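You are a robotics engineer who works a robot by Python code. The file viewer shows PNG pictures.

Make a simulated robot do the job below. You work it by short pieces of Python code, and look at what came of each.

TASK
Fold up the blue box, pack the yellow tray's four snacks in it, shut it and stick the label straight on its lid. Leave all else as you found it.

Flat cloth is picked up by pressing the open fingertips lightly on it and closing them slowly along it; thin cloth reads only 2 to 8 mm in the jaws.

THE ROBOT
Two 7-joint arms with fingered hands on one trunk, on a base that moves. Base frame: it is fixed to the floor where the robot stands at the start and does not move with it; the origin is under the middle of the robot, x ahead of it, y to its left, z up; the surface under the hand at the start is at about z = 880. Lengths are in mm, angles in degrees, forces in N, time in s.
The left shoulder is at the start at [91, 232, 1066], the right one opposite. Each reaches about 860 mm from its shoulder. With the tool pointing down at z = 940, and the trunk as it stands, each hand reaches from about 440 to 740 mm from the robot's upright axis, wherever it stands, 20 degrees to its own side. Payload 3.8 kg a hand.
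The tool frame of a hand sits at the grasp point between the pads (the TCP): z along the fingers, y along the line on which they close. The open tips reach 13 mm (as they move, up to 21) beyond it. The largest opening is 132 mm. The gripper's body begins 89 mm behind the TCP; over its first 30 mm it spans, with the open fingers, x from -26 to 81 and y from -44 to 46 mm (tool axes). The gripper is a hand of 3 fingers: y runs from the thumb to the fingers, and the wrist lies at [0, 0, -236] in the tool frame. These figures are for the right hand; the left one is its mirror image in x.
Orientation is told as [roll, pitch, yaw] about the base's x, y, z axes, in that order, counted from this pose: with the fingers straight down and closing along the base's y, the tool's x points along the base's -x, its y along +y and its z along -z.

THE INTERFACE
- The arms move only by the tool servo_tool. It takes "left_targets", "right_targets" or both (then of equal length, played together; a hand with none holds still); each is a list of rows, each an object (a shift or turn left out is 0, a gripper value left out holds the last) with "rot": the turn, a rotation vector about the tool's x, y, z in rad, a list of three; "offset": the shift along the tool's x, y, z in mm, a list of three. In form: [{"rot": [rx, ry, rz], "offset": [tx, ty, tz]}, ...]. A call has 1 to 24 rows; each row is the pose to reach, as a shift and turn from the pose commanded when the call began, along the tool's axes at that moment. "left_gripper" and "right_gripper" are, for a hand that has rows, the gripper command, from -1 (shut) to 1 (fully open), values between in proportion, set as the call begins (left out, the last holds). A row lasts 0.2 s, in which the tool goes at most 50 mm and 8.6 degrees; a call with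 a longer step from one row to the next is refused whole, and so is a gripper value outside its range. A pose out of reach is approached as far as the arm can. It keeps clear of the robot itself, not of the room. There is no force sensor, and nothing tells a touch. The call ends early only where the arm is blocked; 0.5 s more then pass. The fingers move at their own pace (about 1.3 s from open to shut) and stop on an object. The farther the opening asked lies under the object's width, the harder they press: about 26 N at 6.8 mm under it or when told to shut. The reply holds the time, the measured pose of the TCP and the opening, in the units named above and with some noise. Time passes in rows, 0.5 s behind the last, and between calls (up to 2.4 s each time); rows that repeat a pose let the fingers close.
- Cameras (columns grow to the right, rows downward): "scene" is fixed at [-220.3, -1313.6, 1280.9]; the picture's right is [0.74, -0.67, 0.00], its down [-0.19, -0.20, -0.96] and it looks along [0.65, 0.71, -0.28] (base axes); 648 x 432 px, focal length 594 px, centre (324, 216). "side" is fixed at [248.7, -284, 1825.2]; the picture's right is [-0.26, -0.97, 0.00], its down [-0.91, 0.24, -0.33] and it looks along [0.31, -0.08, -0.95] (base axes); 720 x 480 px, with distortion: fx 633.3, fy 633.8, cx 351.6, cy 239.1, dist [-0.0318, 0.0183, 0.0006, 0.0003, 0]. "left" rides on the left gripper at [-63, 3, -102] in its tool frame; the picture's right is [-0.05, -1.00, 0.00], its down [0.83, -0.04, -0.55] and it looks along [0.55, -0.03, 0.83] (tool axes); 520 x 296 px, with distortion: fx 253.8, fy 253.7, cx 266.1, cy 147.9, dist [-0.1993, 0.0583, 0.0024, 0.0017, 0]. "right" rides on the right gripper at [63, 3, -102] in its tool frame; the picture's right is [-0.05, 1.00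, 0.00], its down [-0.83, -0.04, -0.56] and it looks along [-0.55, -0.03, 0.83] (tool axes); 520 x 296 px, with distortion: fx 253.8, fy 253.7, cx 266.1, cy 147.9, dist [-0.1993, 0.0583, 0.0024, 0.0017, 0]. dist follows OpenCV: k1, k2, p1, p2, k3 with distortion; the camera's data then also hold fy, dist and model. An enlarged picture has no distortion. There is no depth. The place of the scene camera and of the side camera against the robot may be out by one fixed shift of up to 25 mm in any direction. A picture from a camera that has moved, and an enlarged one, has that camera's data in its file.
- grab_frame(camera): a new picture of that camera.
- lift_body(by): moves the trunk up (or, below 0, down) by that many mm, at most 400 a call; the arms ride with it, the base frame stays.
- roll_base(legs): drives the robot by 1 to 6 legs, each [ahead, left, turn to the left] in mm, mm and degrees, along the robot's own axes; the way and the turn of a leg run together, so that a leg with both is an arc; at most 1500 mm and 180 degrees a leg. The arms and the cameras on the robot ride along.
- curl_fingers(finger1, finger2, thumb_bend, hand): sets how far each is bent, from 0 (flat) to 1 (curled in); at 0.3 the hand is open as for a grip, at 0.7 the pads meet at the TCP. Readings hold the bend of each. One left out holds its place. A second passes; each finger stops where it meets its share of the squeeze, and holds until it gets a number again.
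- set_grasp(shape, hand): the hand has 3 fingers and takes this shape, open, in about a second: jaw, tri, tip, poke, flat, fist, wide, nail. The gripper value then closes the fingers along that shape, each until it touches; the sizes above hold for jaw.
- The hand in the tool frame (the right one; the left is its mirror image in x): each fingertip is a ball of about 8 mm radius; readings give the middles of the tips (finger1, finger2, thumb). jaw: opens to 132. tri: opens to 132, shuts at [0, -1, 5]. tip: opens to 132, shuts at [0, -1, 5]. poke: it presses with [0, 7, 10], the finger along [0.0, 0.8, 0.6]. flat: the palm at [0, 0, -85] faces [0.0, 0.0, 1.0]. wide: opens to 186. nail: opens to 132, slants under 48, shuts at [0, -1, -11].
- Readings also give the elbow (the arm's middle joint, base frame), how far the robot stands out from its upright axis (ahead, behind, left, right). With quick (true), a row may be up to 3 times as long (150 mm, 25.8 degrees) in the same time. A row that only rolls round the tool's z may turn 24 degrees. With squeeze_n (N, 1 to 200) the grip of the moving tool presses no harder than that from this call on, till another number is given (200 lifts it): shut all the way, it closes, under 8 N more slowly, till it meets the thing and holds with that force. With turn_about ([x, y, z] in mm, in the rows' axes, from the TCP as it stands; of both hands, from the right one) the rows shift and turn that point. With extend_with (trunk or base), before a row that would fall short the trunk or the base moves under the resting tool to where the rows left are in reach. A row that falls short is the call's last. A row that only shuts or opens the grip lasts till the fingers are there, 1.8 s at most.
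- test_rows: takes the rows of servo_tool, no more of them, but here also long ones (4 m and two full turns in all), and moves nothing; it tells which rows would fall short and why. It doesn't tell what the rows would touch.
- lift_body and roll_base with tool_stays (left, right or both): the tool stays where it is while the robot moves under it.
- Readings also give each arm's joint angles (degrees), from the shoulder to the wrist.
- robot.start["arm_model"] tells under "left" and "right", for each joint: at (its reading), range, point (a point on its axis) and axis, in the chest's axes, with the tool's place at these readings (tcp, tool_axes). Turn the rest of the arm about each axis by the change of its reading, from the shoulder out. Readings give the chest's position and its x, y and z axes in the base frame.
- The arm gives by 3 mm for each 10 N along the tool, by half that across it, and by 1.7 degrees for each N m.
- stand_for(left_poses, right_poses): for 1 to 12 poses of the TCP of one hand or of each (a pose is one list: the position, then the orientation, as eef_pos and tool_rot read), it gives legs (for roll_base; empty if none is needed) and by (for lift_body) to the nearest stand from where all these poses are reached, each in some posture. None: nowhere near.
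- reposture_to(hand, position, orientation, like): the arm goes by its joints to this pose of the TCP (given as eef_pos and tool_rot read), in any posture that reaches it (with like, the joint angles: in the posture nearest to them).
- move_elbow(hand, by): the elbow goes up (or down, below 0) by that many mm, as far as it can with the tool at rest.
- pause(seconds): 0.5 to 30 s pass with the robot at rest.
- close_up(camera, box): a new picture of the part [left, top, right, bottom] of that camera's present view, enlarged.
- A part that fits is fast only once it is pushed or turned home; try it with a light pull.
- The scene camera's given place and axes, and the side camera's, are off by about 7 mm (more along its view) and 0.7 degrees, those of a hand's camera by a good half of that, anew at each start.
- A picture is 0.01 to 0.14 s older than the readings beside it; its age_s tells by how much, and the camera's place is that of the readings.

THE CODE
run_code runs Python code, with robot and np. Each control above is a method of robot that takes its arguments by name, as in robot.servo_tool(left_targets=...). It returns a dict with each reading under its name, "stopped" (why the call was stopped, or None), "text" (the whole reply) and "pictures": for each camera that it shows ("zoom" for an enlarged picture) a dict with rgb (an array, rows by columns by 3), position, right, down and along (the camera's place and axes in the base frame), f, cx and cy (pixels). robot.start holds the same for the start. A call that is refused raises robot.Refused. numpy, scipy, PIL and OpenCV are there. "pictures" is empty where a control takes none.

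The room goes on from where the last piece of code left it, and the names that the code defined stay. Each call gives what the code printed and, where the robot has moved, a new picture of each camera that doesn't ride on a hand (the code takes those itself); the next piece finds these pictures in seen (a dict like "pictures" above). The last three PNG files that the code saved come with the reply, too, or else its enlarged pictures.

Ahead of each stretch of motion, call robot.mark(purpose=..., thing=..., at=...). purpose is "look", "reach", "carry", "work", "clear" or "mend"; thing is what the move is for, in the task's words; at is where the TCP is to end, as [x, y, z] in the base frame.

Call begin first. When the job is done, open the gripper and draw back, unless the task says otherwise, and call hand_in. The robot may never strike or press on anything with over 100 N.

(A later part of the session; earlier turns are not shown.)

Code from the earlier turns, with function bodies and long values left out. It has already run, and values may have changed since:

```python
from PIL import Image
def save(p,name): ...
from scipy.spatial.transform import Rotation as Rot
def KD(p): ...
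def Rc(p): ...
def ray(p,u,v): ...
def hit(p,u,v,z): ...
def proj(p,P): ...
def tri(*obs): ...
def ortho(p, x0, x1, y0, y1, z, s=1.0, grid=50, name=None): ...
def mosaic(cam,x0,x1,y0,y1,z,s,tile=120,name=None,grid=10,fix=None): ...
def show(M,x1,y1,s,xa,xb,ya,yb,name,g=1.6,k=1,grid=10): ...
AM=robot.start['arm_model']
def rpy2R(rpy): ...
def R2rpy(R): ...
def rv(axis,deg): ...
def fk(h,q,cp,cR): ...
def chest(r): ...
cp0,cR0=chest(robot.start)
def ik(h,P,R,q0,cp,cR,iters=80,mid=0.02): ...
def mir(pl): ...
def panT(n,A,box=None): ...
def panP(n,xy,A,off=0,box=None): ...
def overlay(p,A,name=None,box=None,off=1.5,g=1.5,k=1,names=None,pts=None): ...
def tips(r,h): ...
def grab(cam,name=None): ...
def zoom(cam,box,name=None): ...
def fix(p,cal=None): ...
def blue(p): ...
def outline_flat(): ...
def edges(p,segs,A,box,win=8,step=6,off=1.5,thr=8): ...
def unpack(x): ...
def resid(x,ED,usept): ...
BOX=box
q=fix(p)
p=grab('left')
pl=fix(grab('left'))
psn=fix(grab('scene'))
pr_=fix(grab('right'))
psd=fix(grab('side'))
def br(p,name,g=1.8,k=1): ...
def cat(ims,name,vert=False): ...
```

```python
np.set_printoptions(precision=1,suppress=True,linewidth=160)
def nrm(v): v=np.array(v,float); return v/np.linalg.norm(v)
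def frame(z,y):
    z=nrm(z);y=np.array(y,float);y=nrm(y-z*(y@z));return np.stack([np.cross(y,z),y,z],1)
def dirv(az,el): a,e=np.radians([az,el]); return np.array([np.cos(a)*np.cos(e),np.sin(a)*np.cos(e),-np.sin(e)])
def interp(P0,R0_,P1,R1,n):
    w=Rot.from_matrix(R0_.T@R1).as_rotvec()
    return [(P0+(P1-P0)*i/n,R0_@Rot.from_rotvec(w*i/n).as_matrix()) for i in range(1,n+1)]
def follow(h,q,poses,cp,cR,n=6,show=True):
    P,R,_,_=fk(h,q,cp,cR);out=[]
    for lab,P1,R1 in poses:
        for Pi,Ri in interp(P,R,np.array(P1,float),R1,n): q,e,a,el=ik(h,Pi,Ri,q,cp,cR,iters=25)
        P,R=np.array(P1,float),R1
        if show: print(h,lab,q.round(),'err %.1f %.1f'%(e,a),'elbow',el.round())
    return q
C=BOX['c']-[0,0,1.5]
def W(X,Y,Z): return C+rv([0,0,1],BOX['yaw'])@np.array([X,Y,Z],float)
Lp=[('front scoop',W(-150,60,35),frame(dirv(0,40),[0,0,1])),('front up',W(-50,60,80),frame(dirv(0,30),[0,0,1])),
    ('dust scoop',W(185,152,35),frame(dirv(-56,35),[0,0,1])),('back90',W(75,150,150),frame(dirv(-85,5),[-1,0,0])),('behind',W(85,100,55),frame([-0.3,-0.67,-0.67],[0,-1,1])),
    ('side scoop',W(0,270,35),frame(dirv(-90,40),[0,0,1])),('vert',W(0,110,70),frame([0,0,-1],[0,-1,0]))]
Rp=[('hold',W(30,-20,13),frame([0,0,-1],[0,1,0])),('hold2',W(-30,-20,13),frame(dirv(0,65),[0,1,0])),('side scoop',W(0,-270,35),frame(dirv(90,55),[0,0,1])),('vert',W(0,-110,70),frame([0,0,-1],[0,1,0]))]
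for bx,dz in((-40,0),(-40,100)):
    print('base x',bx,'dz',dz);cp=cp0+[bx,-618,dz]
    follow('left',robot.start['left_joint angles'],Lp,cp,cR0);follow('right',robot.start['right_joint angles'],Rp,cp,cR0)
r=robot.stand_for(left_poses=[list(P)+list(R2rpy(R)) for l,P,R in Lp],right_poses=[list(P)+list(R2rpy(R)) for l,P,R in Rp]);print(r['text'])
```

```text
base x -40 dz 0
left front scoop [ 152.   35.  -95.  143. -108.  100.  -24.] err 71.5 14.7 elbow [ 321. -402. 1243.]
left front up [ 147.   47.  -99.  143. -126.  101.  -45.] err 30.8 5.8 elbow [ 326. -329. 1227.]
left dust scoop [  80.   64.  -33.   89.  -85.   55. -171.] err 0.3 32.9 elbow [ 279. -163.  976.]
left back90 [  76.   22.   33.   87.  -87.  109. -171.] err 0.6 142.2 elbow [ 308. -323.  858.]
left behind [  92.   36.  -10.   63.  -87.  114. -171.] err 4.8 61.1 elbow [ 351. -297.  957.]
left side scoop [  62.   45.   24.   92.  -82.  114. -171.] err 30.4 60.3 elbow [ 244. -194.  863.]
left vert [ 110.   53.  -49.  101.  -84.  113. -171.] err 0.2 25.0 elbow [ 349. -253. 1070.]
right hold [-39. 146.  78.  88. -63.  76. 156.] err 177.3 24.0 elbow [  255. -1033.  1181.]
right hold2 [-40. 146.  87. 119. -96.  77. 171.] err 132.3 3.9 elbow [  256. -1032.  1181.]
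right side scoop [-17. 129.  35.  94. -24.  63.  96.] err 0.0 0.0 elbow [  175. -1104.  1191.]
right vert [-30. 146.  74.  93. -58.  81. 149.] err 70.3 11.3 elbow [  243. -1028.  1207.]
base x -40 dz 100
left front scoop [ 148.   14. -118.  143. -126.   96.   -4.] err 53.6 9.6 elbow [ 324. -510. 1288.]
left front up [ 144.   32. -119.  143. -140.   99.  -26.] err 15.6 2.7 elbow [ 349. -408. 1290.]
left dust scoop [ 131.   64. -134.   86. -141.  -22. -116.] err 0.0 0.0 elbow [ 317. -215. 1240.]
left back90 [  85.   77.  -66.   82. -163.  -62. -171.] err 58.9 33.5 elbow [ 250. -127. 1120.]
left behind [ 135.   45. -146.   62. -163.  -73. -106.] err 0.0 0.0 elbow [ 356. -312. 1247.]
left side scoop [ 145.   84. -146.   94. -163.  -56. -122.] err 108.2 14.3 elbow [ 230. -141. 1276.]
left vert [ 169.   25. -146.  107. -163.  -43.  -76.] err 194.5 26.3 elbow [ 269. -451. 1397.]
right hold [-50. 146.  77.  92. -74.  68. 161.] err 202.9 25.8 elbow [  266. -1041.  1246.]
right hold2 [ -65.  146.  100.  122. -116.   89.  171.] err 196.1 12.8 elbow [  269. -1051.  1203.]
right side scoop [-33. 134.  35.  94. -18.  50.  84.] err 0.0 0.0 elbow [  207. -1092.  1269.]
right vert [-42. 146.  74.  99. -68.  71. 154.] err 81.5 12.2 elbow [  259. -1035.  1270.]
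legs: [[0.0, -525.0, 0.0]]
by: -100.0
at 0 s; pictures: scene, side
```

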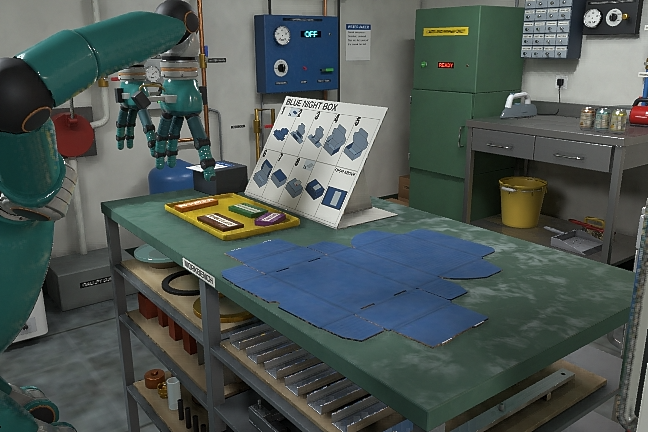

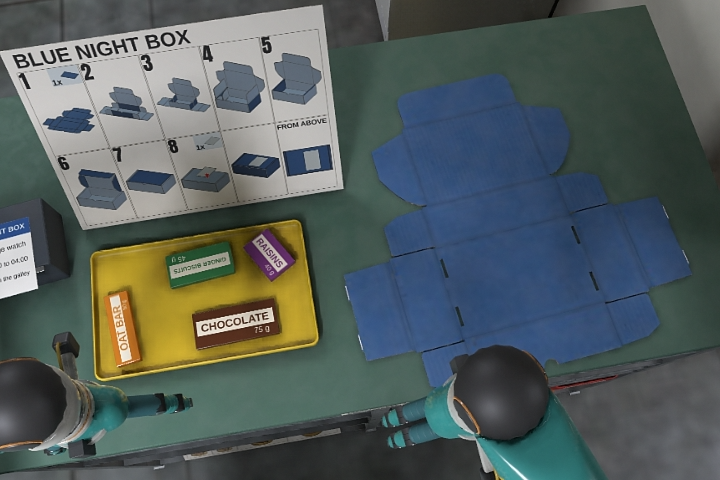

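```python
def bR(a,th):
    K=np.array([[0,-a[2],a[1]],[a[2],0,-a[0]],[-a[1],a[0],0]])
    return np.eye(3)+np.sin(th)[:,None,None]*K+(1-np.cos(th))[:,None,None]*(K@K)
def bfk(h,Q,n=7):
    m=AM[h];N=len(Q);R=np.tile(np.eye(3),(N,1,1));t=np.zeros((N,3));pts=[];axs=[]
    for i in range(n):
        p0=np.array(m['point'][i]);a0=nrm(m['axis'][i])
        pts.append(R@p0+t);axs.append(R@a0)
        Ri=bR(a0,np.radians(Q[:,i]-m['at'][i])); t=t+np.einsum('nij,nj->ni',R,p0-Ri@p0); R=R@Ri
    return R,t,np.stack(pts,1),np.stack(axs,1)
def allik(h,P,R,cp,cR,step=7):
    m=AM[h];rg=np.array(m['range']);Rt=cR.T@R;Wt=cR.T@(np.array(P)-236*R[:,2]-cp);w0=np.array(m['point'][5])
    q3=np.arange(-145,146,step);seeds=[(0,30),(60,30),(130,30),(0,110),(70,110),(140,110)]
    Q=np.array([[a,b,c,90,0,0,0] for c in q3 for a,b in seeds],float)
    for it in range(14):
        Rr,t,pts,ax=bfk(h,Q,4);w=Rr@w0+t;e=Wt-w
        J=np.stack([np.cross(ax[:,i],w-pts[:,i]) for i in(0,1,3)],2)*np.pi/180
        d=np.linalg.solve(J.transpose(0,2,1)@J+0.02*np.eye(3),np.einsum('nji,nj->ni',J,e)[...,None])[...,0]
        d*=np.minimum(1,30/np.abs(d).max(1,initial=1e-9))[:,None]
        Q[:,[0,1,3]]=np.clip(Q[:,[0,1,3]]+d,rg[[0,1,3],0],rg[[0,1,3],1])
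    Rr,t,pts,ax=bfk(h,Q,4);ok=np.linalg.norm(Wt-(Rr@w0+t),axis=1)<1.0
    Q=Q[ok];Rr=Rr[ok];el=pts[ok,3]@cR.T+cp
    if not len(Q): return np.zeros((0,7)),np.zeros((0,3))
    _,iu=np.unique((Q[:,:4]/3).round(),axis=0,return_index=True);Q=Q[iu];Rr=Rr[iu];el=el[iu]
    # wrist: axes at zero
    Z=np.array(m['at'],float)[None].copy();Z[0,4:]=0;Rz,_,_,az=bfk(h,Z);a5,a6,a7=az[0,4:]
    B=np.stack([np.cross(a6,a5),a6,a5],1);sg=np.sign(a5@a7)
    M=B.T@(Rr.transpose(0,2,1)@Rt@(Rz[0]@np.array(m['tool_axes']).T).T)@B
    E=Rot.from_matrix(M).as_euler('ZYZ',degrees=True);E2=np.c_[E[:,0]+180,-E[:,1],E[:,2]+180]
    out=[];eo=[]
    for EE in(E,E2):
        EE=EE.copy();EE[:,2]*=sg;EE=(EE+180)%360-180;q=np.c_[Q[:,:4],EE];ok=((q>=rg[:,0])&(q<=rg[:,1])).all(1);out.append(q[ok]);eo.append(el[ok])
    return np.vstack(out),np.vstack(eo)
def marg(h,Q):
    rg=np.array(AM[h]['range']);return np.minimum(Q-rg[:,0],rg[:,1]-Q).min(-1)
def best(h,P,R,cp,cR,zmin=950):
    Q,el=allik(h,P,R,cp,cR);s=''
    for b in(1,-1):
        m=(Q[:,5]*b>0)&(el[:,2]>zmin)
        if m.any():
            i=np.argmax(marg(h,Q[m]));s+=' | %s m%.0f el%s'%(Q[m][i].round().astype(int),marg(h,Q[m])[i],el[m][i].round().astype(int))
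        else: s+=' | none'
    return s
import warnings;warnings.filterwarnings('ignore')
Q,el=allik('left',np.array(robot.start['left_eef_pos']),rpy2R([0,0,0]),cp0,cR0);print(Q.round(),[fk('left',q,cp0,cR0)[0] for q in Q[:3]])
for bx,dz in((-100,0),(-100,100),(0,100)):
    print('base x',bx,'dz',dz);cp=cp0+[bx,-618,dz]
    for h,L in(('left',Lp),('right',Rp)):
        for l,P,R in L: print(h,l,best(h,P,R,cp,cR0))
```

```text
[[ 136.   33.  -54.   96.  -67.  112.   11.]
 [ 140.   36.  -61.   96.  -63.  106.    8.]
 [ 145.   39.  -68.   96.  -59.  101.    6.]
 [ 150.   40.  -75.   96.  -55.   96.    2.]
 [ 155.   41.  -82.   97.  -51.   92.   -1.]
 [ 161.   42.  -89.   97.  -47.   88.   -4.]
 [ 166.   41.  -96.   97.  -43.   84.   -8.]
 [ 136.   33.  -54.   96.  113. -112. -169.]
 [ 140.   36.  -61.   96.  117. -106. -172.]
 [ 166.   41.  -96.   97.  137.  -84.  172.]] [array([ 369.8,  -49. , 1060.4]), array([ 369.8,  -49. , 1060.4]), array([ 369.8,  -49. , 1060.4])]
base x -100 dz 0
left front scoop  | none | none
left front up  | [ 159   48 -117  140 -130   81  -46] m4 el[ 235 -332 1272] | [ 159   48 -117  140   50  -81  134] m4 el[ 235 -332 1272]
left dust scoop  | [119  67 -96  70 -30  35 124] m48 el[ 256 -201 1105] | [ 91  58 -40  69 102 -56 -36] m59 el[ 256 -203  993]
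left back90  | [100  74 -68  72  -2  63   0] m52 el[ 220 -153 1060] | [ 136   70 -131   72 -141  -71  155] m16 el[ 233 -194 1163]
left behind  | [ 128   39 -124   26    2   98   90] m17 el[ 311 -345 1107] | [ 119   41  -82   26  145 -101  -81] m14 el[ 312 -332 1082]
left side scoop  | [116  89 -96  81 -23  71  91] m44 el[ 164 -117 1121] | [ 76  80 -33  80 131 -84 -72] m31 el[ 165 -110 1021]
left vert  | [ 144   56 -103   86  -61   83  145] m26 el[ 260 -281 1211] | [140  56 -96  86 115 -86 -34] m29 el[ 266 -275 1194]
right hold  | [ 142   37 -110   71  -56   75  144] m28 el[ 290 -859 1191] | [135  39 -96  71 113 -82 -32] m33 el[ 301 -874 1158]
right hold2  | [ 100   36  -47  111 -123  114  171] m1 el[ 305 -910  985] | [133  49 -89 112  80 -79   4] m32 el[ 291 -931 1161]
right side scoop  | [123  88 -96  87 -40  71 105] m44 el[  167 -1114  1138] | [ 98  86 -61  87 128 -79 -67] m36 el[  170 -1123  1087]
right vert  | [ 144   56 -103   87  -61   83  145] m26 el[ 260 -956 1211] | [140  56 -96  87 115 -86 -33] m29 el[ 266 -963 1195]
base x -100 dz 100
left front scoop  | none | none
left front up  | [ 160   24 -138  137 -141   74  -17] m7 el[ 241 -460 1358] | [ 160   24 -138  137   39  -74  163] m7 el[ 241 -460 1358]
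left dust scoop  | [105  62 -89  66 -30  31 115] m57 el[ 264 -206 1142] | [ 82  53 -40  66 102 -49 -45] m62 el[ 247 -212 1043]
left back90  | [ 91  69 -68  69  -1  64 -11] m51 el[ 225 -160 1112] | [ 121   67 -124   68 -142  -71  146] m22 el[ 253 -196 1203]
left behind  | [ 116   37 -110   23  -11   93   87] m21 el[ 315 -344 1143] | [111  37 -82  23 143 -96 -88] m19 el[ 313 -338 1128]
left side scoop  | [105  84 -96  79 -21  64  80] m51 el[ 181 -122 1182] | [ 66  74 -33  78 126 -78 -80] m37 el[ 160 -115 1074]
left vert  | [ 143   52 -117   91  -61   66  145] m27 el[ 273 -297 1297] | [129  55 -96  91 106 -78 -30] m37 el[ 283 -269 1243]
right hold  | [ 136   33 -117   73  -57   63  145] m27 el[ 304 -846 1251] | [ 129   36 -103   73  110  -71  -31] m41 el[ 312 -868 1217]
right hold2  | [ 153   32 -131  111 -100   41 -158] m14 el[ 267 -827 1333] | [ 136   42 -110  112   72  -62   16] m32 el[ 298 -893 1262]
right side scoop  | [106  85 -89  87 -44  62 100] m53 el[  179 -1116  1191] | [ 82  81 -54  87 122 -72 -71] m42 el[  171 -1125  1133]
right vert  | [ 143   52 -117   91  -61   65  145] m27 el[ 273 -940 1298] | [129  55 -96  91 106 -78 -29] m37 el[ 283 -969 1243]
base x 0 dz 100
left front scoop  | none | none
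left front up  | none | none
left dust scoop  | [107  77 -96  97 -39  15 127] m45 el[ 312 -146 1177] | [ 59  49 -12  96  78 -62 -28] m48 el[ 273 -188  958]
left back90  | [ 51  56  -5  96 -48  66  23] m48 el[ 234 -148  969] | [ 124   83 -124   98 -147  -59  139] m17 el[ 286 -134 1226]
left behind  | [115  63 -96  78 -28  68 101] m47 el[ 365 -211 1183] | [ 94  60 -61  78 130 -79 -65] m34 el[ 356 -200 1106]
left side scoop  | [ 38  83 -12 102 -52  70 104] m42 el[ 171  -72 1084] | [ 36  77  -5 102 122 -76 -72] m39 el[ 169  -78 1053]
left vert  | [ 153   57 -124  115  -64   56  160] m12 el[ 340 -278 1341] | [ 137   62 -103  115  106  -70  -14] m29 el[ 357 -241 1280]
right hold  | [ 152   33 -131   99  -51   45  156] m16 el[ 371 -834 1327] | [127  44 -96 100 100 -72 -10] m43 el[ 406 -913 1219]
right hold2  | [ 154   32 -124  129 -110   51 -137] m15 el[ 362 -822 1340] | [ 154   32 -124  129   70  -51   43] m15 el[ 362 -822 1340]
right side scoop  | [ 44  83 -12 109 -68  75 121] m35 el[  187 -1162  1091] | [ 44  83 -12 109 112 -75 -59] m35 el[  187 -1162  1091]
right vert  | [ 153   56 -124  115  -64   56  160] m12 el[ 341 -959 1341] | [ 137   62 -103  116  106  -70  -14] m28 el[ 357 -996 1280]
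at 0 s; pictures: none, as the robot has not moved
```

```python
def hz(az): return np.array([np.cos(np.radians(az)),np.sin(np.radians(az)),0])
Lp=[('front scoop',W(-125,70,15),frame(dirv(0,72),hz(180))),('front over',W(-45,70,55),frame(dirv(0,50),hz(180))),
    ('dust scoop',W(175,135,15),frame(dirv(-56,70),hz(124))),('behind',W(85,100,55),frame([-0.3,-0.67,-0.67],hz(90))),
    ('side scoop',W(0,245,15),frame(dirv(-90,70),hz(90))),('vert',W(0,110,70),frame([0,0,-1],hz(90))),('tuck',W(70,0,250),frame(dirv(-45,20),hz(90)))]
Rp=[('hold',W(30,-20,13),frame([0,0,-1],hz(90))),('hold2',W(-30,-20,13),frame(dirv(0,80),hz(90))),('side scoop',W(0,-245,15),frame(dirv(90,70),hz(-90))),('vert',W(0,-110,70),frame([0,0,-1],hz(-90)))]
for bx,dz in((-110,0),(-70,0),(-70,100)):
    print('base x',bx,'dz',dz);cp=cp0+[bx,-618,dz]
    for h,L in(('left',Lp),('right',Rp)):
        for l,P,R in L: print(h,l,best(h,P,R,cp,cR0))
```

```text
base x -110 dz 0
left front scoop  | [118  57 -68 129 -96  95  98] m15 el[ 274 -249 1104] | [118  57 -68 129  84 -95 -82] m15 el[ 274 -249 1104]
left front over  | [ 117   56  -68  128 -119   97   96] m16 el[ 275 -250 1100] | [117  56 -68 128  61 -97 -84] m16 el[ 275 -250 1100]
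left dust scoop  | [124  43 -89  40 -64  74 -34] m38 el[ 298 -327 1107] | [ 128   42 -103   39  129  -70  143] m29 el[ 296 -333 1124]
left behind  | none | none
left side scoop  | [126  80 -96  89 -56  73 -60] m42 el[ 191 -153 1145] | [126  80 -96  89 124 -73 120] m40 el[ 191 -153 1145]
left vert  | [139  55 -96  84 -65  87 -35] m28 el[ 260 -280 1192] | [139  55 -96  84 115 -87 145] m27 el[ 260 -280 1192]
left tuck  | [  96   43  -19  105 -123   73  -51] m39 el[ 283 -277  992] | [ 96  43 -19 105  57 -73 129] m39 el[ 283 -277  992]
right hold  | [ 142   36 -110   68  -55   76  142] m28 el[ 282 -853 1186] | [134  38 -96  68 113 -83 -34] m32 el[ 293 -868 1155]
right hold2  | [ 157   40 -124   96  -58   55  158] m13 el[ 239 -864 1261] | [133  47 -89  97  98 -80 -12] m35 el[ 284 -919 1159]
right side scoop  | [127  81 -96  90 -56  72 -60] m43 el[  190 -1086  1145] | [127  81 -96  90 124 -72 120] m40 el[  190 -1086  1145]
right vert  | [139  55 -96  84 -65  87 -35] m28 el[ 260 -957 1192] | [139  55 -96  84 115 -87 145] m27 el[ 260 -957 1192]
base x -70 dz 0
left front scoop  | [113  53 -61 135 -96 102 106] m9 el[ 321 -258 1081] | [ 113   53  -61  135   84 -102  -74] m9 el[ 321 -258 1081]
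left front over  | [ 119   56  -68  135 -116  101  103] m9 el[ 316 -255 1107] | [ 119   56  -68  135   64 -101  -77] m9 el[ 316 -255 1107]
left dust scoop  | [124  53 -89  61 -67  70 -23] m45 el[ 321 -274 1120] | [ 137   51 -117   61  136  -59  149] m23 el[ 314 -297 1170]
left behind  | [ 131   50 -117   49   -7   86  -69] m29 el[ 322 -291 1141] | [115  52 -75  50 141 -92 125] m23 el[ 325 -269 1079]
left side scoop  | [127  87 -96 100 -58  71 -56] m43 el[ 204 -132 1148] | [122  87 -89 100 120 -73 126] m42 el[ 205 -129 1137]
left vert  | [141  59 -96  94 -65  85 -29] m29 el[ 287 -260 1201] | [ 146   59 -103   94  119  -81  149] m23 el[ 280 -266 1218]
left tuck  | [  93   37  -12  114 -127   83  -50] m30 el[ 323 -298  965] | [ 93  37 -12 114  53 -83 130] m30 el[ 323 -298  965]
right hold  | [ 144   40 -110   80  -57   73  149] m23 el[ 313 -874 1203] | [136  42 -96  81 113 -81 -26] m34 el[ 326 -891 1167]
right hold2  | [ 161   41 -124  105  -60   53  165] m7 el[ 266 -870 1277] | [134  49 -89 106  98 -79  -5] m36 el[ 319 -928 1168]
right side scoop  | [127  87 -96 101 -58  71 -55] m43 el[  202 -1107  1148] | [122  87 -89 101 120 -73 126] m42 el[  203 -1110  1137]
right vert  | [141  59 -96  95 -65  85 -28] m29 el[ 287 -977 1201] | [ 146   59 -103   95  119  -81  150] m22 el[ 280 -971 1219]
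base x -70 dz 100
left front scoop  | [ 158   39 -131  136 -107   43  127] m8 el[ 278 -372 1362] | [ 158   39 -131  136   73  -43  -53] m8 el[ 278 -372 1362]
left front over  | [ 157   39 -131  135 -128   59  140] m9 el[ 281 -373 1359] | [ 157   39 -131  135   52  -59  -40] m9 el[ 281 -373 1359]
left dust scoop  | [115  51 -89  62 -72  61 -24] m54 el[ 327 -272 1169] | [ 128   48 -117   62  133  -49  148] m24 el[ 329 -298 1220]
left behind  | [ 119   48 -110   49  -13   80  -74] m35 el[ 332 -288 1180] | [103  48 -68  49 133 -88 120] m27 el[ 325 -271 1117]
left side scoop  | [ 94  82 -68 100 -73  69 -53] m44 el[ 213 -121 1160] | [ 94  82 -68 100 107 -69 127] m44 el[ 213 -121 1160]
left vert  | [130  58 -96  99 -75  77 -25] m38 el[ 306 -255 1248] | [ 144   54 -117   99  117  -64  150] m22 el[ 294 -284 1306]
left tuck  | [  77   32  -12  120 -136   78  -55] m24 el[ 284 -296  977] | [ 76  22  -5 120  40 -85 117] m24 el[ 277 -343  952]
right hold  | [ 142   33 -124   82  -52   56  147] m23 el[ 324 -842 1281] | [125  39 -96  82 103 -74 -23] m41 el[ 341 -891 1206]
right hold2  | [  89   32  -47  106 -121  111  168] m4 el[ 314 -909 1020] | [ 132   44 -103  107   91  -65    0] m37 el[ 330 -908 1246]
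right side scoop  | [ 89  81 -61 101 -75  72 -52] m43 el[  210 -1119  1147] | [ 89  81 -61 101 105 -72 128] m43 el[  210 -1119  1147]
right vert  | [130  58 -96  99 -75  77 -24] m38 el[ 306 -982 1249] | [ 144   54 -117   99  117  -64  150] m22 el[ 294 -953 1306]
at 0 s; pictures: none, as the robot has not moved
```

```python
LOG=[]
def state(n=6):
    rs=[robot.grab_frame(camera='left') for i in range(n)];S={'r':rs[-1]}
    for h in('left','right'):
        S[h]=(np.mean([r[h+'_eef_pos'] for r in rs],0),Rot.from_matrix([rpy2R(r[h+'_tool_rot']) for r in rs]).mean().as_matrix())
        S[h+'_tips']=np.mean([r[h+'_fingertips'] for r in rs],0)
        S[h+'_w']=S[h+'_tips']@S[h][1].T+S[h][0]
        S[h+'_sd']=np.std([r[h+'_eef_pos'] for r in rs],0)
    return S
CMD={}
def sync(hs=('left','right')):
    S=state(8)
    for h in hs: CMD[h]=S[h]
    return S
def tobox(P): return (np.array(P)-C)@rv([0,0,1],BOX['yaw'])
def rep(hs=('left','right')):
    S=state(5);r=S['r'];print('t',r['t'],'base',r['robot x, y, heading'],'chest',r['chest position'])
    for h in hs:
        print(h,'tcp',S[h][0],'rpy',R2rpy(S[h][1]),'lag',S[h][0]-CMD[h][0],'rotlag',np.degrees(Rot.from_matrix(S[h][1]@CMD[h][1].T).as_rotvec()),'w',r[h+'_grip_width'],r[h+'_shape'],r[h+'_bend'])
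        print('   q',np.array(r[h+'_joint angles']).round(),'elbow',r[h+'_elbow'],'tips',S[h+'_tips'].round(1).tolist(),'\n   tips in box',tobox(S[h+'_w']).round(1).tolist())
    return S
S=state(8);print(S['left'][0],S['left_sd'],S['right'][0],S['right_sd'])
robot.mark(purpose='reach',thing='blue box',at=[187,-1040,1085])
r=robot.roll_base(legs=[[-90,-615,0]]);print(r['stopped']);sync();S=rep()
br(grab('right'),'a.png',1.3,2);br(grab('left'),'b.png',1.3,2)
```

```text
Traceback (most recent call last):
  File "code19", line 22, in <module>
    S=state(8);print(S['left'][0],S['left_sd'],S['right'][0],S['right_sd'])
  File "code19", line 5, in state
    S[h]=(np.mean([r[h+'_eef_pos'] for r in rs],0),Rot.from_matrix([rpy2R(r[h+'_tool_rot']) for r in rs]).mean().as_matrix())
                   ~^^^^^^^^^^^^^^
KeyError: 'left_eef_pos'
at 0 s; pictures: none, as the robot has not moved
```

```python
r=robot.grab_frame(camera='left');print(r.keys(),r['text'])
for i in range(4):
    p=grab('left');print(np.round(p['position'],2).tolist(),np.round(p['along'],4).tolist())
r=robot.test_rows(left_targets=[{'offset':[0,0,10],'rot':[0,0,0]}]);print(r.keys(),r['text'])
```

```text
dict_keys(['stopped', 'text', 'taken', 'pictures']) taken
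[432.2, -44.1, 1164.4] [-0.5553, -0.0292, -0.8311]
[432.2, -44.1, 1164.4] [-0.5553, -0.0292, -0.8311]
[432.2, -44.1, 1164.4] [-0.5553, -0.0292, -0.8311]
[432.2, -44.1, 1164.4] [-0.5553, -0.0292, -0.8311]
dict_keys(['stopped', 'text', 'every row is in reach', 'left fingertips at the last pose, as now bent (base frame)', 'pictures']) every row is in reach
left fingertips at the last pose, as now bent (base frame): [[381.0, 25.0, 1047.0], [357.0, 25.0, 1047.0], [369.0, -124.0, 1048.0]]
at 0 s; pictures: scene, side
```

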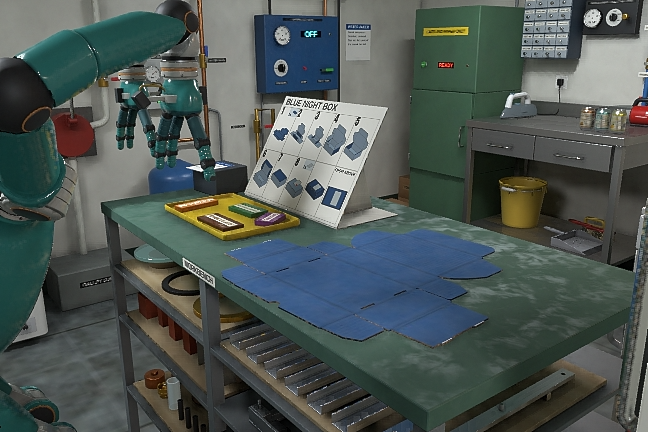

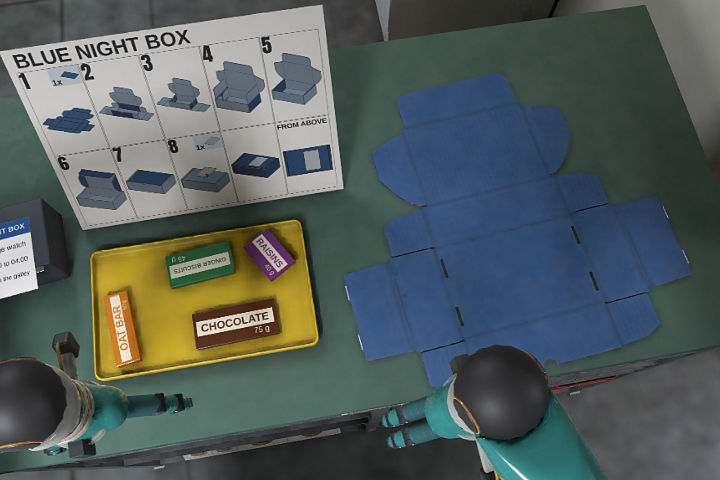

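```python
LAST=robot.start
def state():
    r=LAST;S={'r':r}
    for h in('left','right'):
        S[h]=(np.array(r[h+'_eef_pos'],float),rpy2R(r[h+'_tool_rot']))
        S[h+'_tips']=np.array(r[h+'_fingertips'],float)
        S[h+'_w']=S[h+'_tips']@S[h][1].T+S[h][0]
    return S
def sync(hs=('left','right')):
    S=state()
    for h in hs: CMD[h]=S[h]
    return S
def rep(hs=('left','right')):
    S=state();r=S['r'];print('t',r['t'],'stopped',r['stopped'],'base',r.get('robot x, y, heading'),'chest',r['chest position'])
    for h in hs:
        print(h,'tcp',S[h][0],'rpy',R2rpy(S[h][1]),'lag',S[h][0]-CMD[h][0],'rotlag',np.degrees(Rot.from_matrix(S[h][1]@CMD[h][1].T).as_rotvec()),'w',r[h+'_grip_width'],r[h+'_shape'],r[h+'_bend'])
        print('   q',np.array(r[h+'_joint angles']).round(),'elbow',r[h+'_elbow'],'tips',S[h+'_tips'].round(1).tolist(),'\n   tips in box',tobox(S[h+'_w']).round(1).tolist())
    return S
def do(name,**kw):
    global LAST
    r=getattr(robot,name)(**kw)
    if 'left_eef_pos' in r or 'right_eef_pos' in r:
        LAST={**LAST,**r};LOG.append((name,{k:v for k,v in r.items() if k!='pictures'}))
    if r['stopped']: print('STOPPED',name,r['stopped'])
    return r
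robot.mark(purpose='reach',thing='blue box',at=[187,-1040,1085])
r=do('roll_base',legs=[[-90,-615,0]]);print(r['text']);sync();S=rep()
br(grab('right'),'a.png',1.3,2);br(grab('left'),'b.png',1.3,2)
```

```text
t: 6.1
left_eef_pos: [276.1, -662.2, 1062.1]
left_tool_rot: [0.0, -0.1, -0.1]
left_grip_width: 131.9
left_shape: jaw
left_bend: [0.3, 0.3, 0.3]
left_fingertips: [[-11.5, 73.6, 5.0], [11.7, 74.3, 5.6], [0.3, -74.5, 4.5]]
left_joint angles: [148.6, 39.5, -72.2, 96.3, -56.9, 98.0, 3.9]
left_elbow: [273.4, -371.2, 1239.2]
right_eef_pos: [181.7, -1038.7, 1084.0]
right_tool_rot: [0.0, 0.0, -0.1]
right_grip_width: 131.8
right_shape: jaw
right_bend: [0.3, 0.3, 0.3]
right_fingertips: [[12.2, 74.0, 4.8], [-12.2, 74.7, 5.1], [0.8, -75.1, 4.2]]
right_joint angles: [87.6, 141.2, -33.1, 115.8, -45.1, 104.7, 107.8]
right_elbow: [-95.5, -1102.7, 1224.7]
trunk travel left (down, up): [-350.0, 132.0]
robot x, y, heading: [-91.9, -613.4, -0.3]
stands out: [456.0, 280.0, 310.0, 568.0]
chest position: [-46.7, -612.9, 1049.5]
chest axes: [[0.8741, -0.0027, -0.4858], [0.0031, 1.0, 0.0001], [0.4858, -0.0016, 0.8741]]
t 6.1 stopped None base [-91.9, -613.4, -0.3] chest [-46.7, -612.9, 1049.5]
left tcp [ 276.1 -662.2 1062.1] rpy [-0.  -0.1 -0.1] lag [0. 0. 0.] rotlag [0. 0. 0.] w 131.9 jaw [0.3, 0.3, 0.3]
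   q [149.  40. -72.  96. -57.  98.   4.] elbow [273.4, -371.2, 1239.2] tips [[-11.5, 73.6, 5.0], [11.7, 74.3, 5.6], [0.3, -74.5, 4.5]] 
   tips in box [[-165.1, 28.6, 175.9], [-188.3, 29.2, 175.3], [-176.2, -119.6, 176.4]]
right tcp [  181.7 -1038.7  1084. ] rpy [ 0.   0.  -0.1] lag [0. 0. 0.] rotlag [0. 0. 0.] w 131.8 jaw [0.3, 0.3, 0.3]
   q [ 88. 141. -33. 116. -45. 105. 108.] elbow [-95.5, -1102.7, 1224.7] tips [[12.2, 74.0, 4.8], [-12.2, 74.7, 5.1], [0.8, -75.1, 4.2]] 
   tips in box [[-280.9, -348.2, 198.0], [-256.5, -347.4, 197.7], [-268.9, -497.2, 198.6]]
at 6 s; pictures: scene, side, a.png, b.png
```

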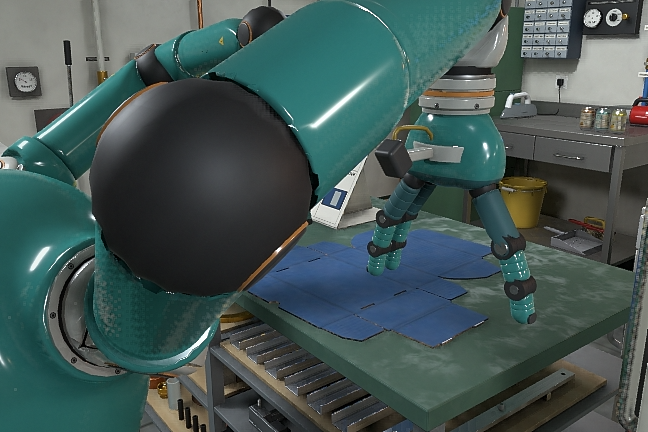

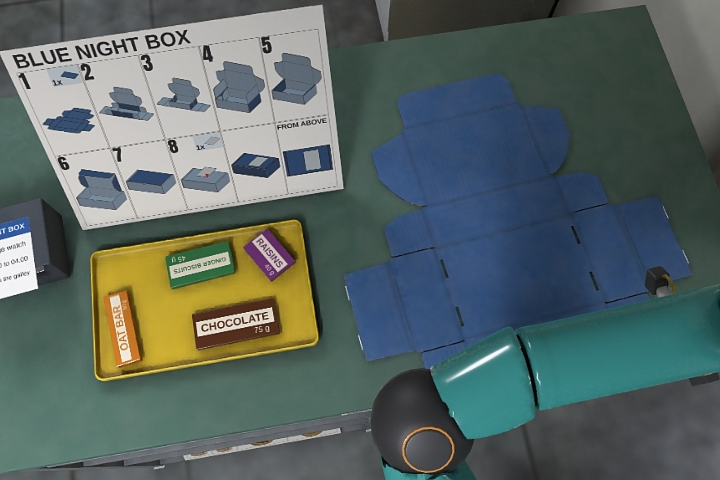

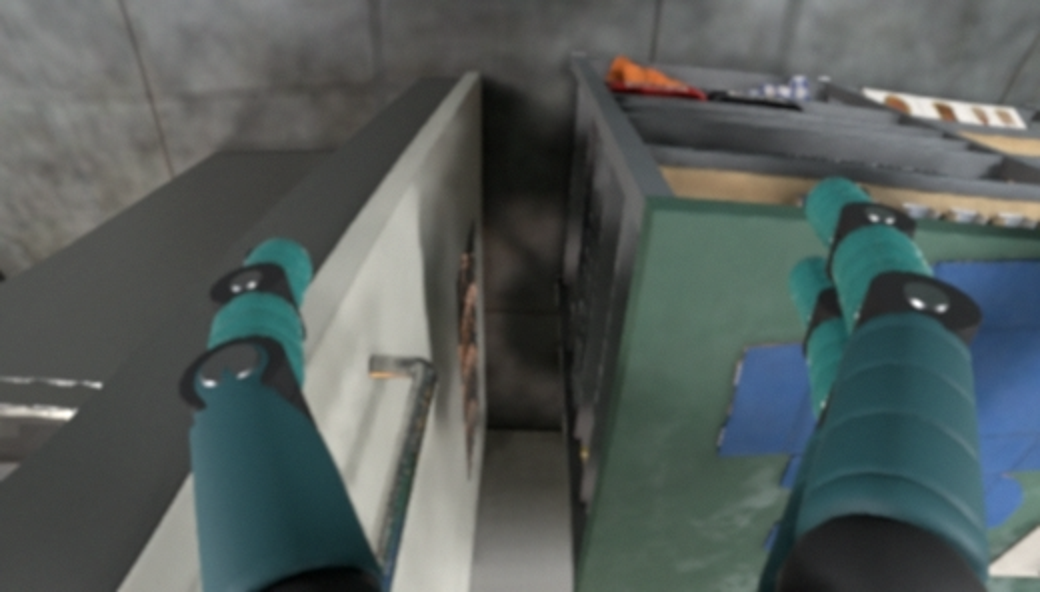

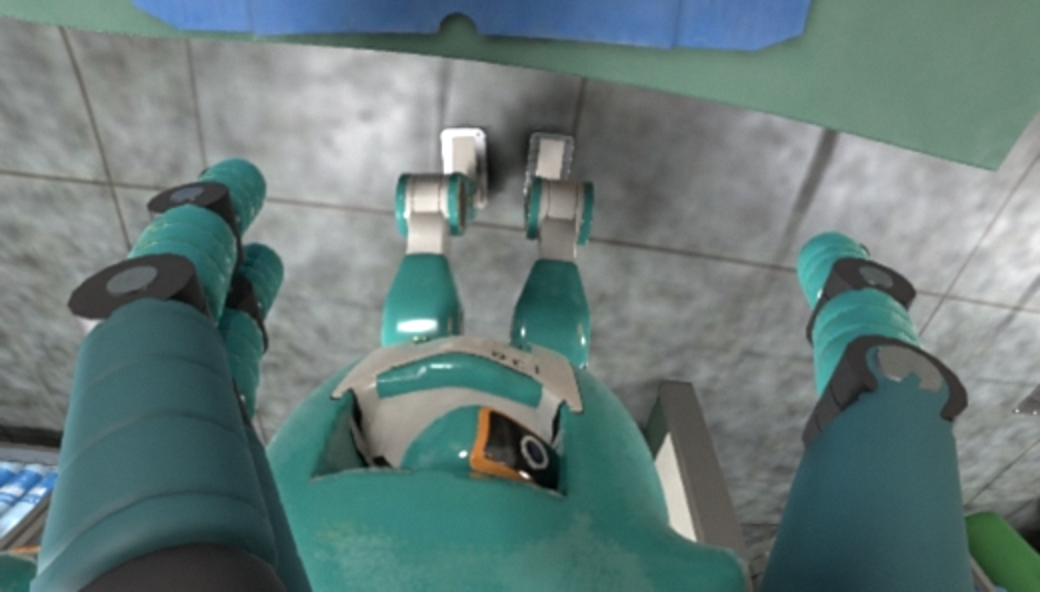

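```python
pr1=grab('right');ps1=grab('scene');q=fix(pr1);qs=fix(ps1)
print('handle',tri((q,213,184),(qs,626,417)))
print('fridge foot',hit(q,239,36,0),hit(q,211,39,0),hit(q,243,210,0),'table corner',hit(q,326,99,881))
z1=zoom('scene',[485,225,560,335]);z2=zoom('scene',[505,295,545,328]);z3=zoom('scene',[360,170,450,285])
T1=state()['right_w']
overlay(fix(z1),{},'a.png',names=[],pts=T1,k=1.7);overlay(fix(z2),{},'b.png',names=[],pts=T1,k=1.3);overlay(fix(z3),{},'c.png',names=[],pts=T1,k=1.7)
print(T1,z1['f'],z2['f'],z3['f'],z1['rgb'].shape,z2['rgb'].shape,z3['rgb'].shape, T1-qs['position'])
```

```text
handle (array([  374. , -1136.3,   906.5]), [1.5286082601081326, 1.5286082601079196])
fridge foot [  296.1 -1182.2     0. ] [  299.1 -1312.3     0. ] [ 1410.2 -1277.2     0. ] table corner [ 253.1 -968.6  881. ]
[[  169.6  -964.7  1079.2]
 [  194.   -964.   1078.9]
 [  180.8 -1113.8  1079.8]] 2330.7 7768.9 2229.3 (432, 648, 3) (432, 648, 3) (432, 648, 3) [[ 391.9  359.3 -205.8]
 [ 416.3  360.  -206.1]
 [ 403.1  210.2 -205.2]]
at 6 s; pictures: a.png, b.png, c.png
```

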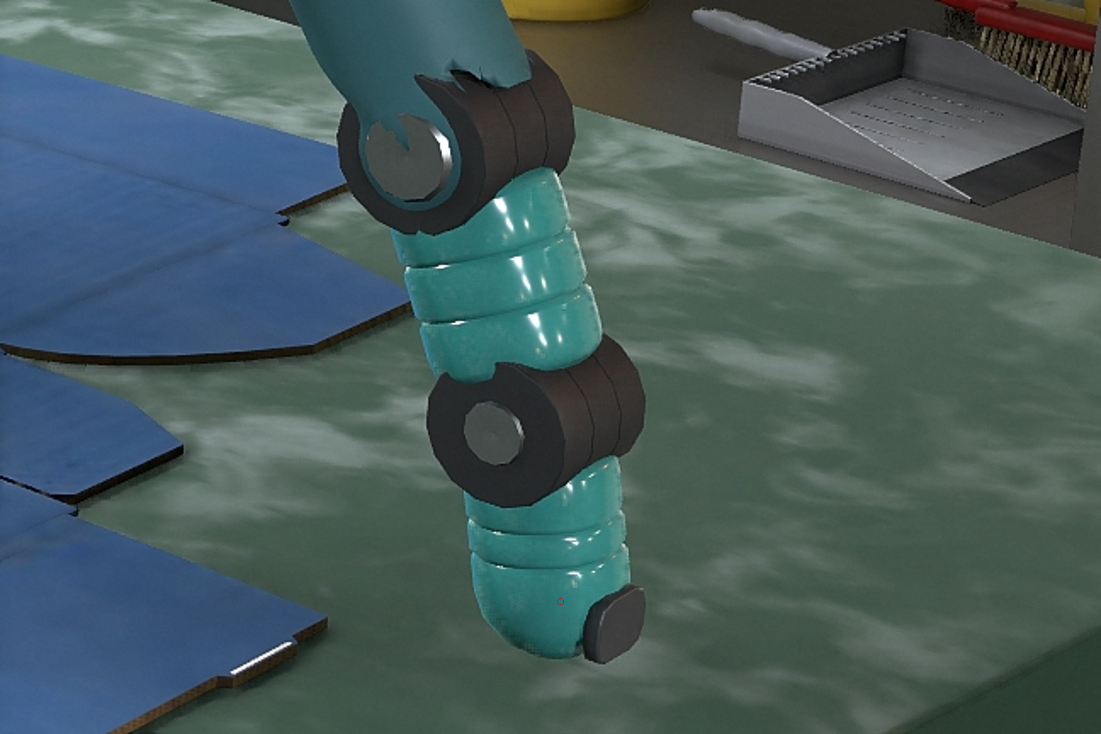

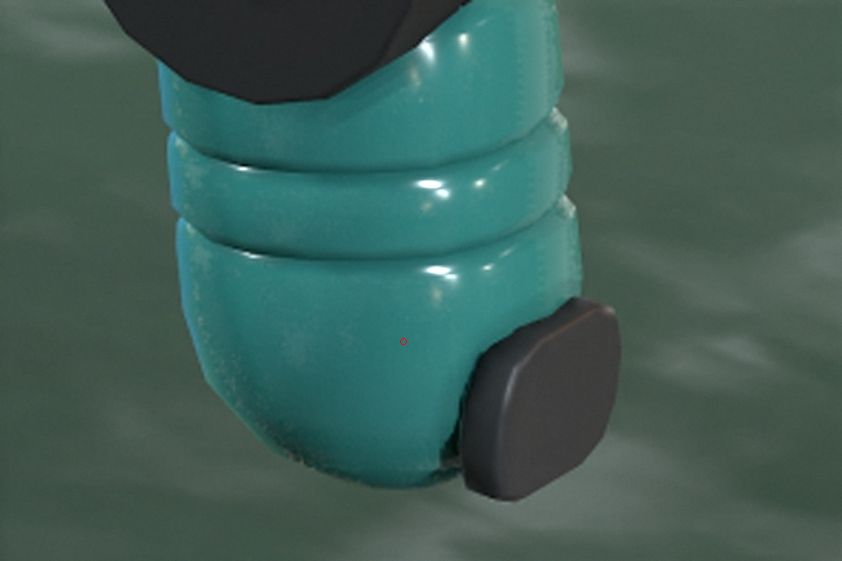

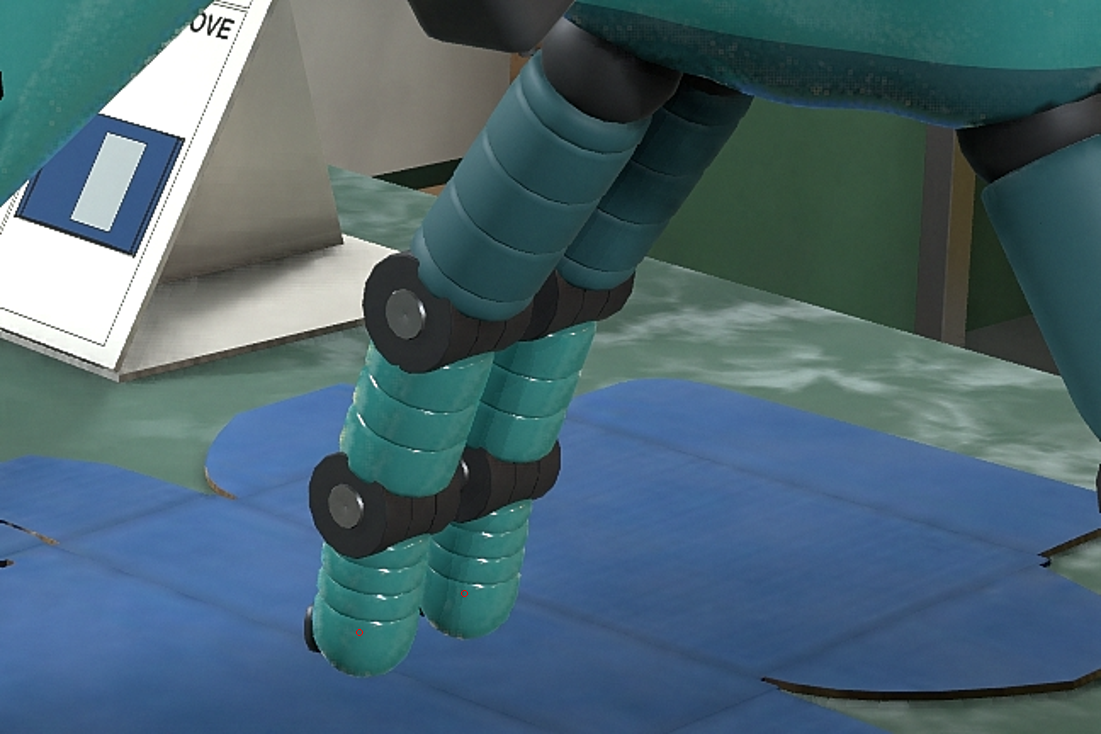

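```python
def path(start,wps,v=42,w=7.5,n=None,ease=True):
    # poses at even pace through the waypoints; slower in the first and last row
    ps=[start]+[(np.array(P,float),R) for P,R in wps];cost=[0]
    for a,b in zip(ps[:-1],ps[1:]):
        cost.append(cost[-1]+max(np.linalg.norm(b[0]-a[0])/v,np.degrees(Rot.from_matrix(a[1].T@b[1]).magnitude())/w,1e-6))
    T=cost[-1]
    if n is None: n=max(1,int(np.ceil(T+(1.0 if ease and T>2 else 0)-1e-6)))
    wt=np.ones(n)
    if ease and n>=4 and n>=T+1-1e-6: wt[0]=wt[-1]=0.5
    out=[]
    for s in np.cumsum(wt)/wt.sum()*T:
        i=min(max(np.searchsorted(cost,s-1e-9)-1,0),len(ps)-2);u=(s-cost[i])/(cost[i+1]-cost[i]);a,b=ps[i],ps[i+1]
        out.append((a[0]+(b[0]-a[0])*u,a[1]@Rot.from_rotvec(Rot.from_matrix(a[1].T@b[1]).as_rotvec()*u).as_matrix()))
    return out
def rows(h,poses):
    P0,R0_=CMD[h]
    return [{'offset':[float(x) for x in R0_.T@(P-P0)],'rot':[float(x) for x in Rot.from_matrix(R0_.T@R).as_rotvec()]} for P,R in poses]
def gv(w): return float(np.clip(w/66-1,-1,1))
def pad(L,n,h): return list(L)+[L[-1] if len(L) else CMD[h]]*(n-len(L))
def test(L=None,R=None):
    kw={};n=max(len(L or []),len(R or []))
    if L: kw['left_targets']=rows('left',pad(L,n,'left'))
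    if R: kw['right_targets']=rows('right',pad(R,n,'right'))
    r=robot.test_rows(**kw);print(n,'rows:',r['text']);return r
def run(L=None,R=None,gl=None,gr=None,**extra):
    n=max(len(L or []),len(R or []));D={}
    if L: D['left']=pad(L,n,'left')
    if R: D['right']=pad(R,n,'right')
    k=int(np.ceil(n/24));cuts=[int(round(n*i/k)) for i in range(k+1)]
    for a,b in zip(cuts[:-1],cuts[1:]):
        kw=dict(extra)
        for h in D: kw[h+'_targets']=rows(h,D[h][a:b])
        if a==0 and gl is not None: kw['left_gripper']=gv(gl)
        if a==0 and gr is not None: kw['right_gripper']=gv(gr)
        r=do('servo_tool',**kw)
        for h in D: CMD[h]=D[h][b-1]
        ex=[l for l in r['text'].split('\n') if not l.startswith(('t:','left_','right_','trunk','robot x','stands','chest'))]
        if ex: print('NOTE',ex)
        if r['stopped']: return r
    return r
def both(wl,wr,**k):
    n=max(len(path(CMD['left'],wl,**k)),len(path(CMD['right'],wr,**k)))
    return path(CMD['left'],wl,n=n,**k),path(CMD['right'],wr,n=n,**k)
def mark(p,t,P): robot.mark(purpose=p,thing=t,at=[float(round(x,1)) for x in P])
RV=frame([0,0,-1],hz(90))
RLs=frame(dirv(0,76),hz(180))
L,R=both([(W(-140,70,45),RLs)],[(W(-60,-150,150),RV),(W(30,-20,50),RV)])
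test(L,R)
```

```text
14 rows: right hand would fall short: row 9, 10, 11, 12, 13, 14 (row 9: joint 2 at its end (1 is at the shoulder); short by 32.0 mm and 0.0 degrees; another posture of the arm reaches the last pose; with extend_with the robot looks for a place from which the rows are in reach)
left fingertips at the last pose, as now bent (base frame): [[242.0, -536.0, 903.0], [242.0, -560.0, 903.0], [387.0, -548.0, 940.0]]
right fingertips at the last pose, as now bent (base frame): [[471.0, -565.0, 926.0], [495.0, -565.0, 926.0], [483.0, -714.0, 927.0]]
at 6 s; pictures: scene, side
```

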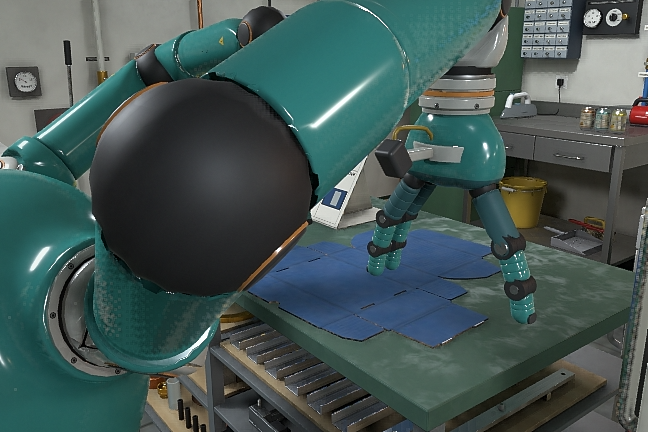

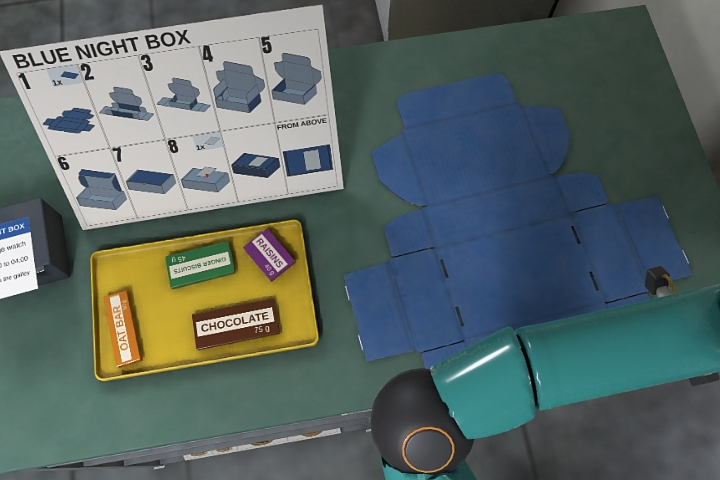

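```python
cp,cR=chest(LAST)
Q,el=allik('right',W(30,-20,70),RV,cp,cR);m=Q[:,5]>0;print(np.c_[Q[m],el[m]].round())
q0=np.array(LAST['right_joint angles']);q1=Q[m][np.argmin(np.abs(Q[m][:,2]+100))]
for u in np.linspace(0,1,9):
    P,R,pts,ax=fk('right',q0+(q1-q0)*u,cp,cR);print(P.round(),R[:,2].round(2),'elbow',pts[3].round(),'wrist',pts[5].round())
mark('reach','blue box front wall',W(-135,70,55))
do('set_grasp',shape='nail',hand='left')
L=path(CMD['left'],[(W(-135,70,55),RLs)])
run(L,None,gl=36);rep(['left'])
br(grab('left'),'a.png',1.3,2)
```

```text
[[ 119.   34.  -54.   70.  -95.  111.  151.  322. -868. 1083.]
 [ 122.   37.  -61.   70.  -89.  107.  151.  319. -874. 1102.]
 [ 125.   38.  -68.   70.  -84.  102.  151.  316. -877. 1120.]
 [ 129.   39.  -75.   70.  -78.   98.  150.  312. -879. 1138.]
 [ 133.   40.  -82.   70.  -73.   94.  149.  307. -878. 1156.]
 [ 137.   40.  -89.   70.  -68.   91.  148.  302. -876. 1173.]
 [ 140.   40.  -96.   70.  -63.   87.  146.  295. -872. 1189.]
 [ 144.   40. -103.   70.  -58.   84.  144.  289. -865. 1205.]
 [ 148.   39. -110.   70.  -52.   80.  142.  282. -857. 1220.]
 [ 151.   37. -117.   70.  -46.   77.  139.  274. -847. 1234.]
 [ 157.  -21.  128.   70.   74.   94.   77.  187. -600. 1160.]
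 [ 155.   35. -124.   70.  -40.   74.  136.  266. -835. 1247.]
 [ 160.  -19.  135.   70.   69.   90.   78.  186. -605. 1176.]
 [ 158.   33. -131.   70.  -33.   72.  132.  257. -822. 1258.]
 [ 162.  -16.  142.   70.   63.   87.   80.  185. -613. 1192.]
 [ 163.   26. -145.   70.  -18.   68.  123.  239. -788. 1274.]
 [ 161.   30. -138.   70.  -26.   69.  128.  248. -806. 1267.]]
[  181. -1039.  1084.] [-0. -0. -1.] elbow [  -94. -1104.  1225.] wrist [  181. -1039.  1320.]
[  238. -1028.  1058.] [ 0.   0.2 -1. ] elbow [  -40. -1139.  1188.] wrist [  233. -1072.  1290.]
[ 296. -998. 1033.] [-0.   0.3 -0.9] elbow [   25. -1153.  1159.] wrist [  297. -1075.  1257.]
[ 350. -951. 1011.] [-0.1  0.4 -0.9] elbow [   94. -1145.  1141.] wrist [  363. -1046.  1227.]
[ 395. -891.  993.] [-0.1  0.4 -0.9] elbow [  160. -1117.  1135.] wrist [ 421. -989. 1206.]
[ 429. -823.  976.] [-0.1  0.4 -0.9] elbow [  218. -1071.  1142.] wrist [ 466. -912. 1193.]
[ 453. -756.  963.] [-0.2  0.3 -0.9] elbow [  260. -1011.  1158.] wrist [ 491. -822. 1187.]
[ 469. -693.  954.] [-0.1  0.1 -1. ] elbow [ 285. -941. 1181.] wrist [ 496. -729. 1186.]
[ 483. -638.  951.] [-0.  0. -1.] elbow [ 289. -865. 1205.] wrist [ 483. -638. 1187.]
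NOTE ["left joints allow a turn about the tool's z of: [270.0, -80.0]"]
t 10.2 stopped None base [-92.0, -613.5, -0.3] chest [-45.5, -613.0, 1047.3]
left tcp [ 316.9 -549.7  934.9] rpy [-14.    0.   90.1] lag [-1.2 -2.3 -1.3] rotlag [ 0.  -0.   0.1] w 36.4 nail [0.64, 0.64, 0.47]
   q [147.  60. -92. 128. -78.  77.  97.] elbow [246.9, -255.1, 1226.0] tips [[-12.1, 26.2, -11.3], [12.0, 26.1, -11.2], [-0.5, -27.3, -12.0]] 
   tips in box [[-164.4, 79.6, 58.3], [-164.1, 55.5, 58.2], [-112.6, 68.4, 71.9]]
at 10 s; pictures: scene, side, a.png
```

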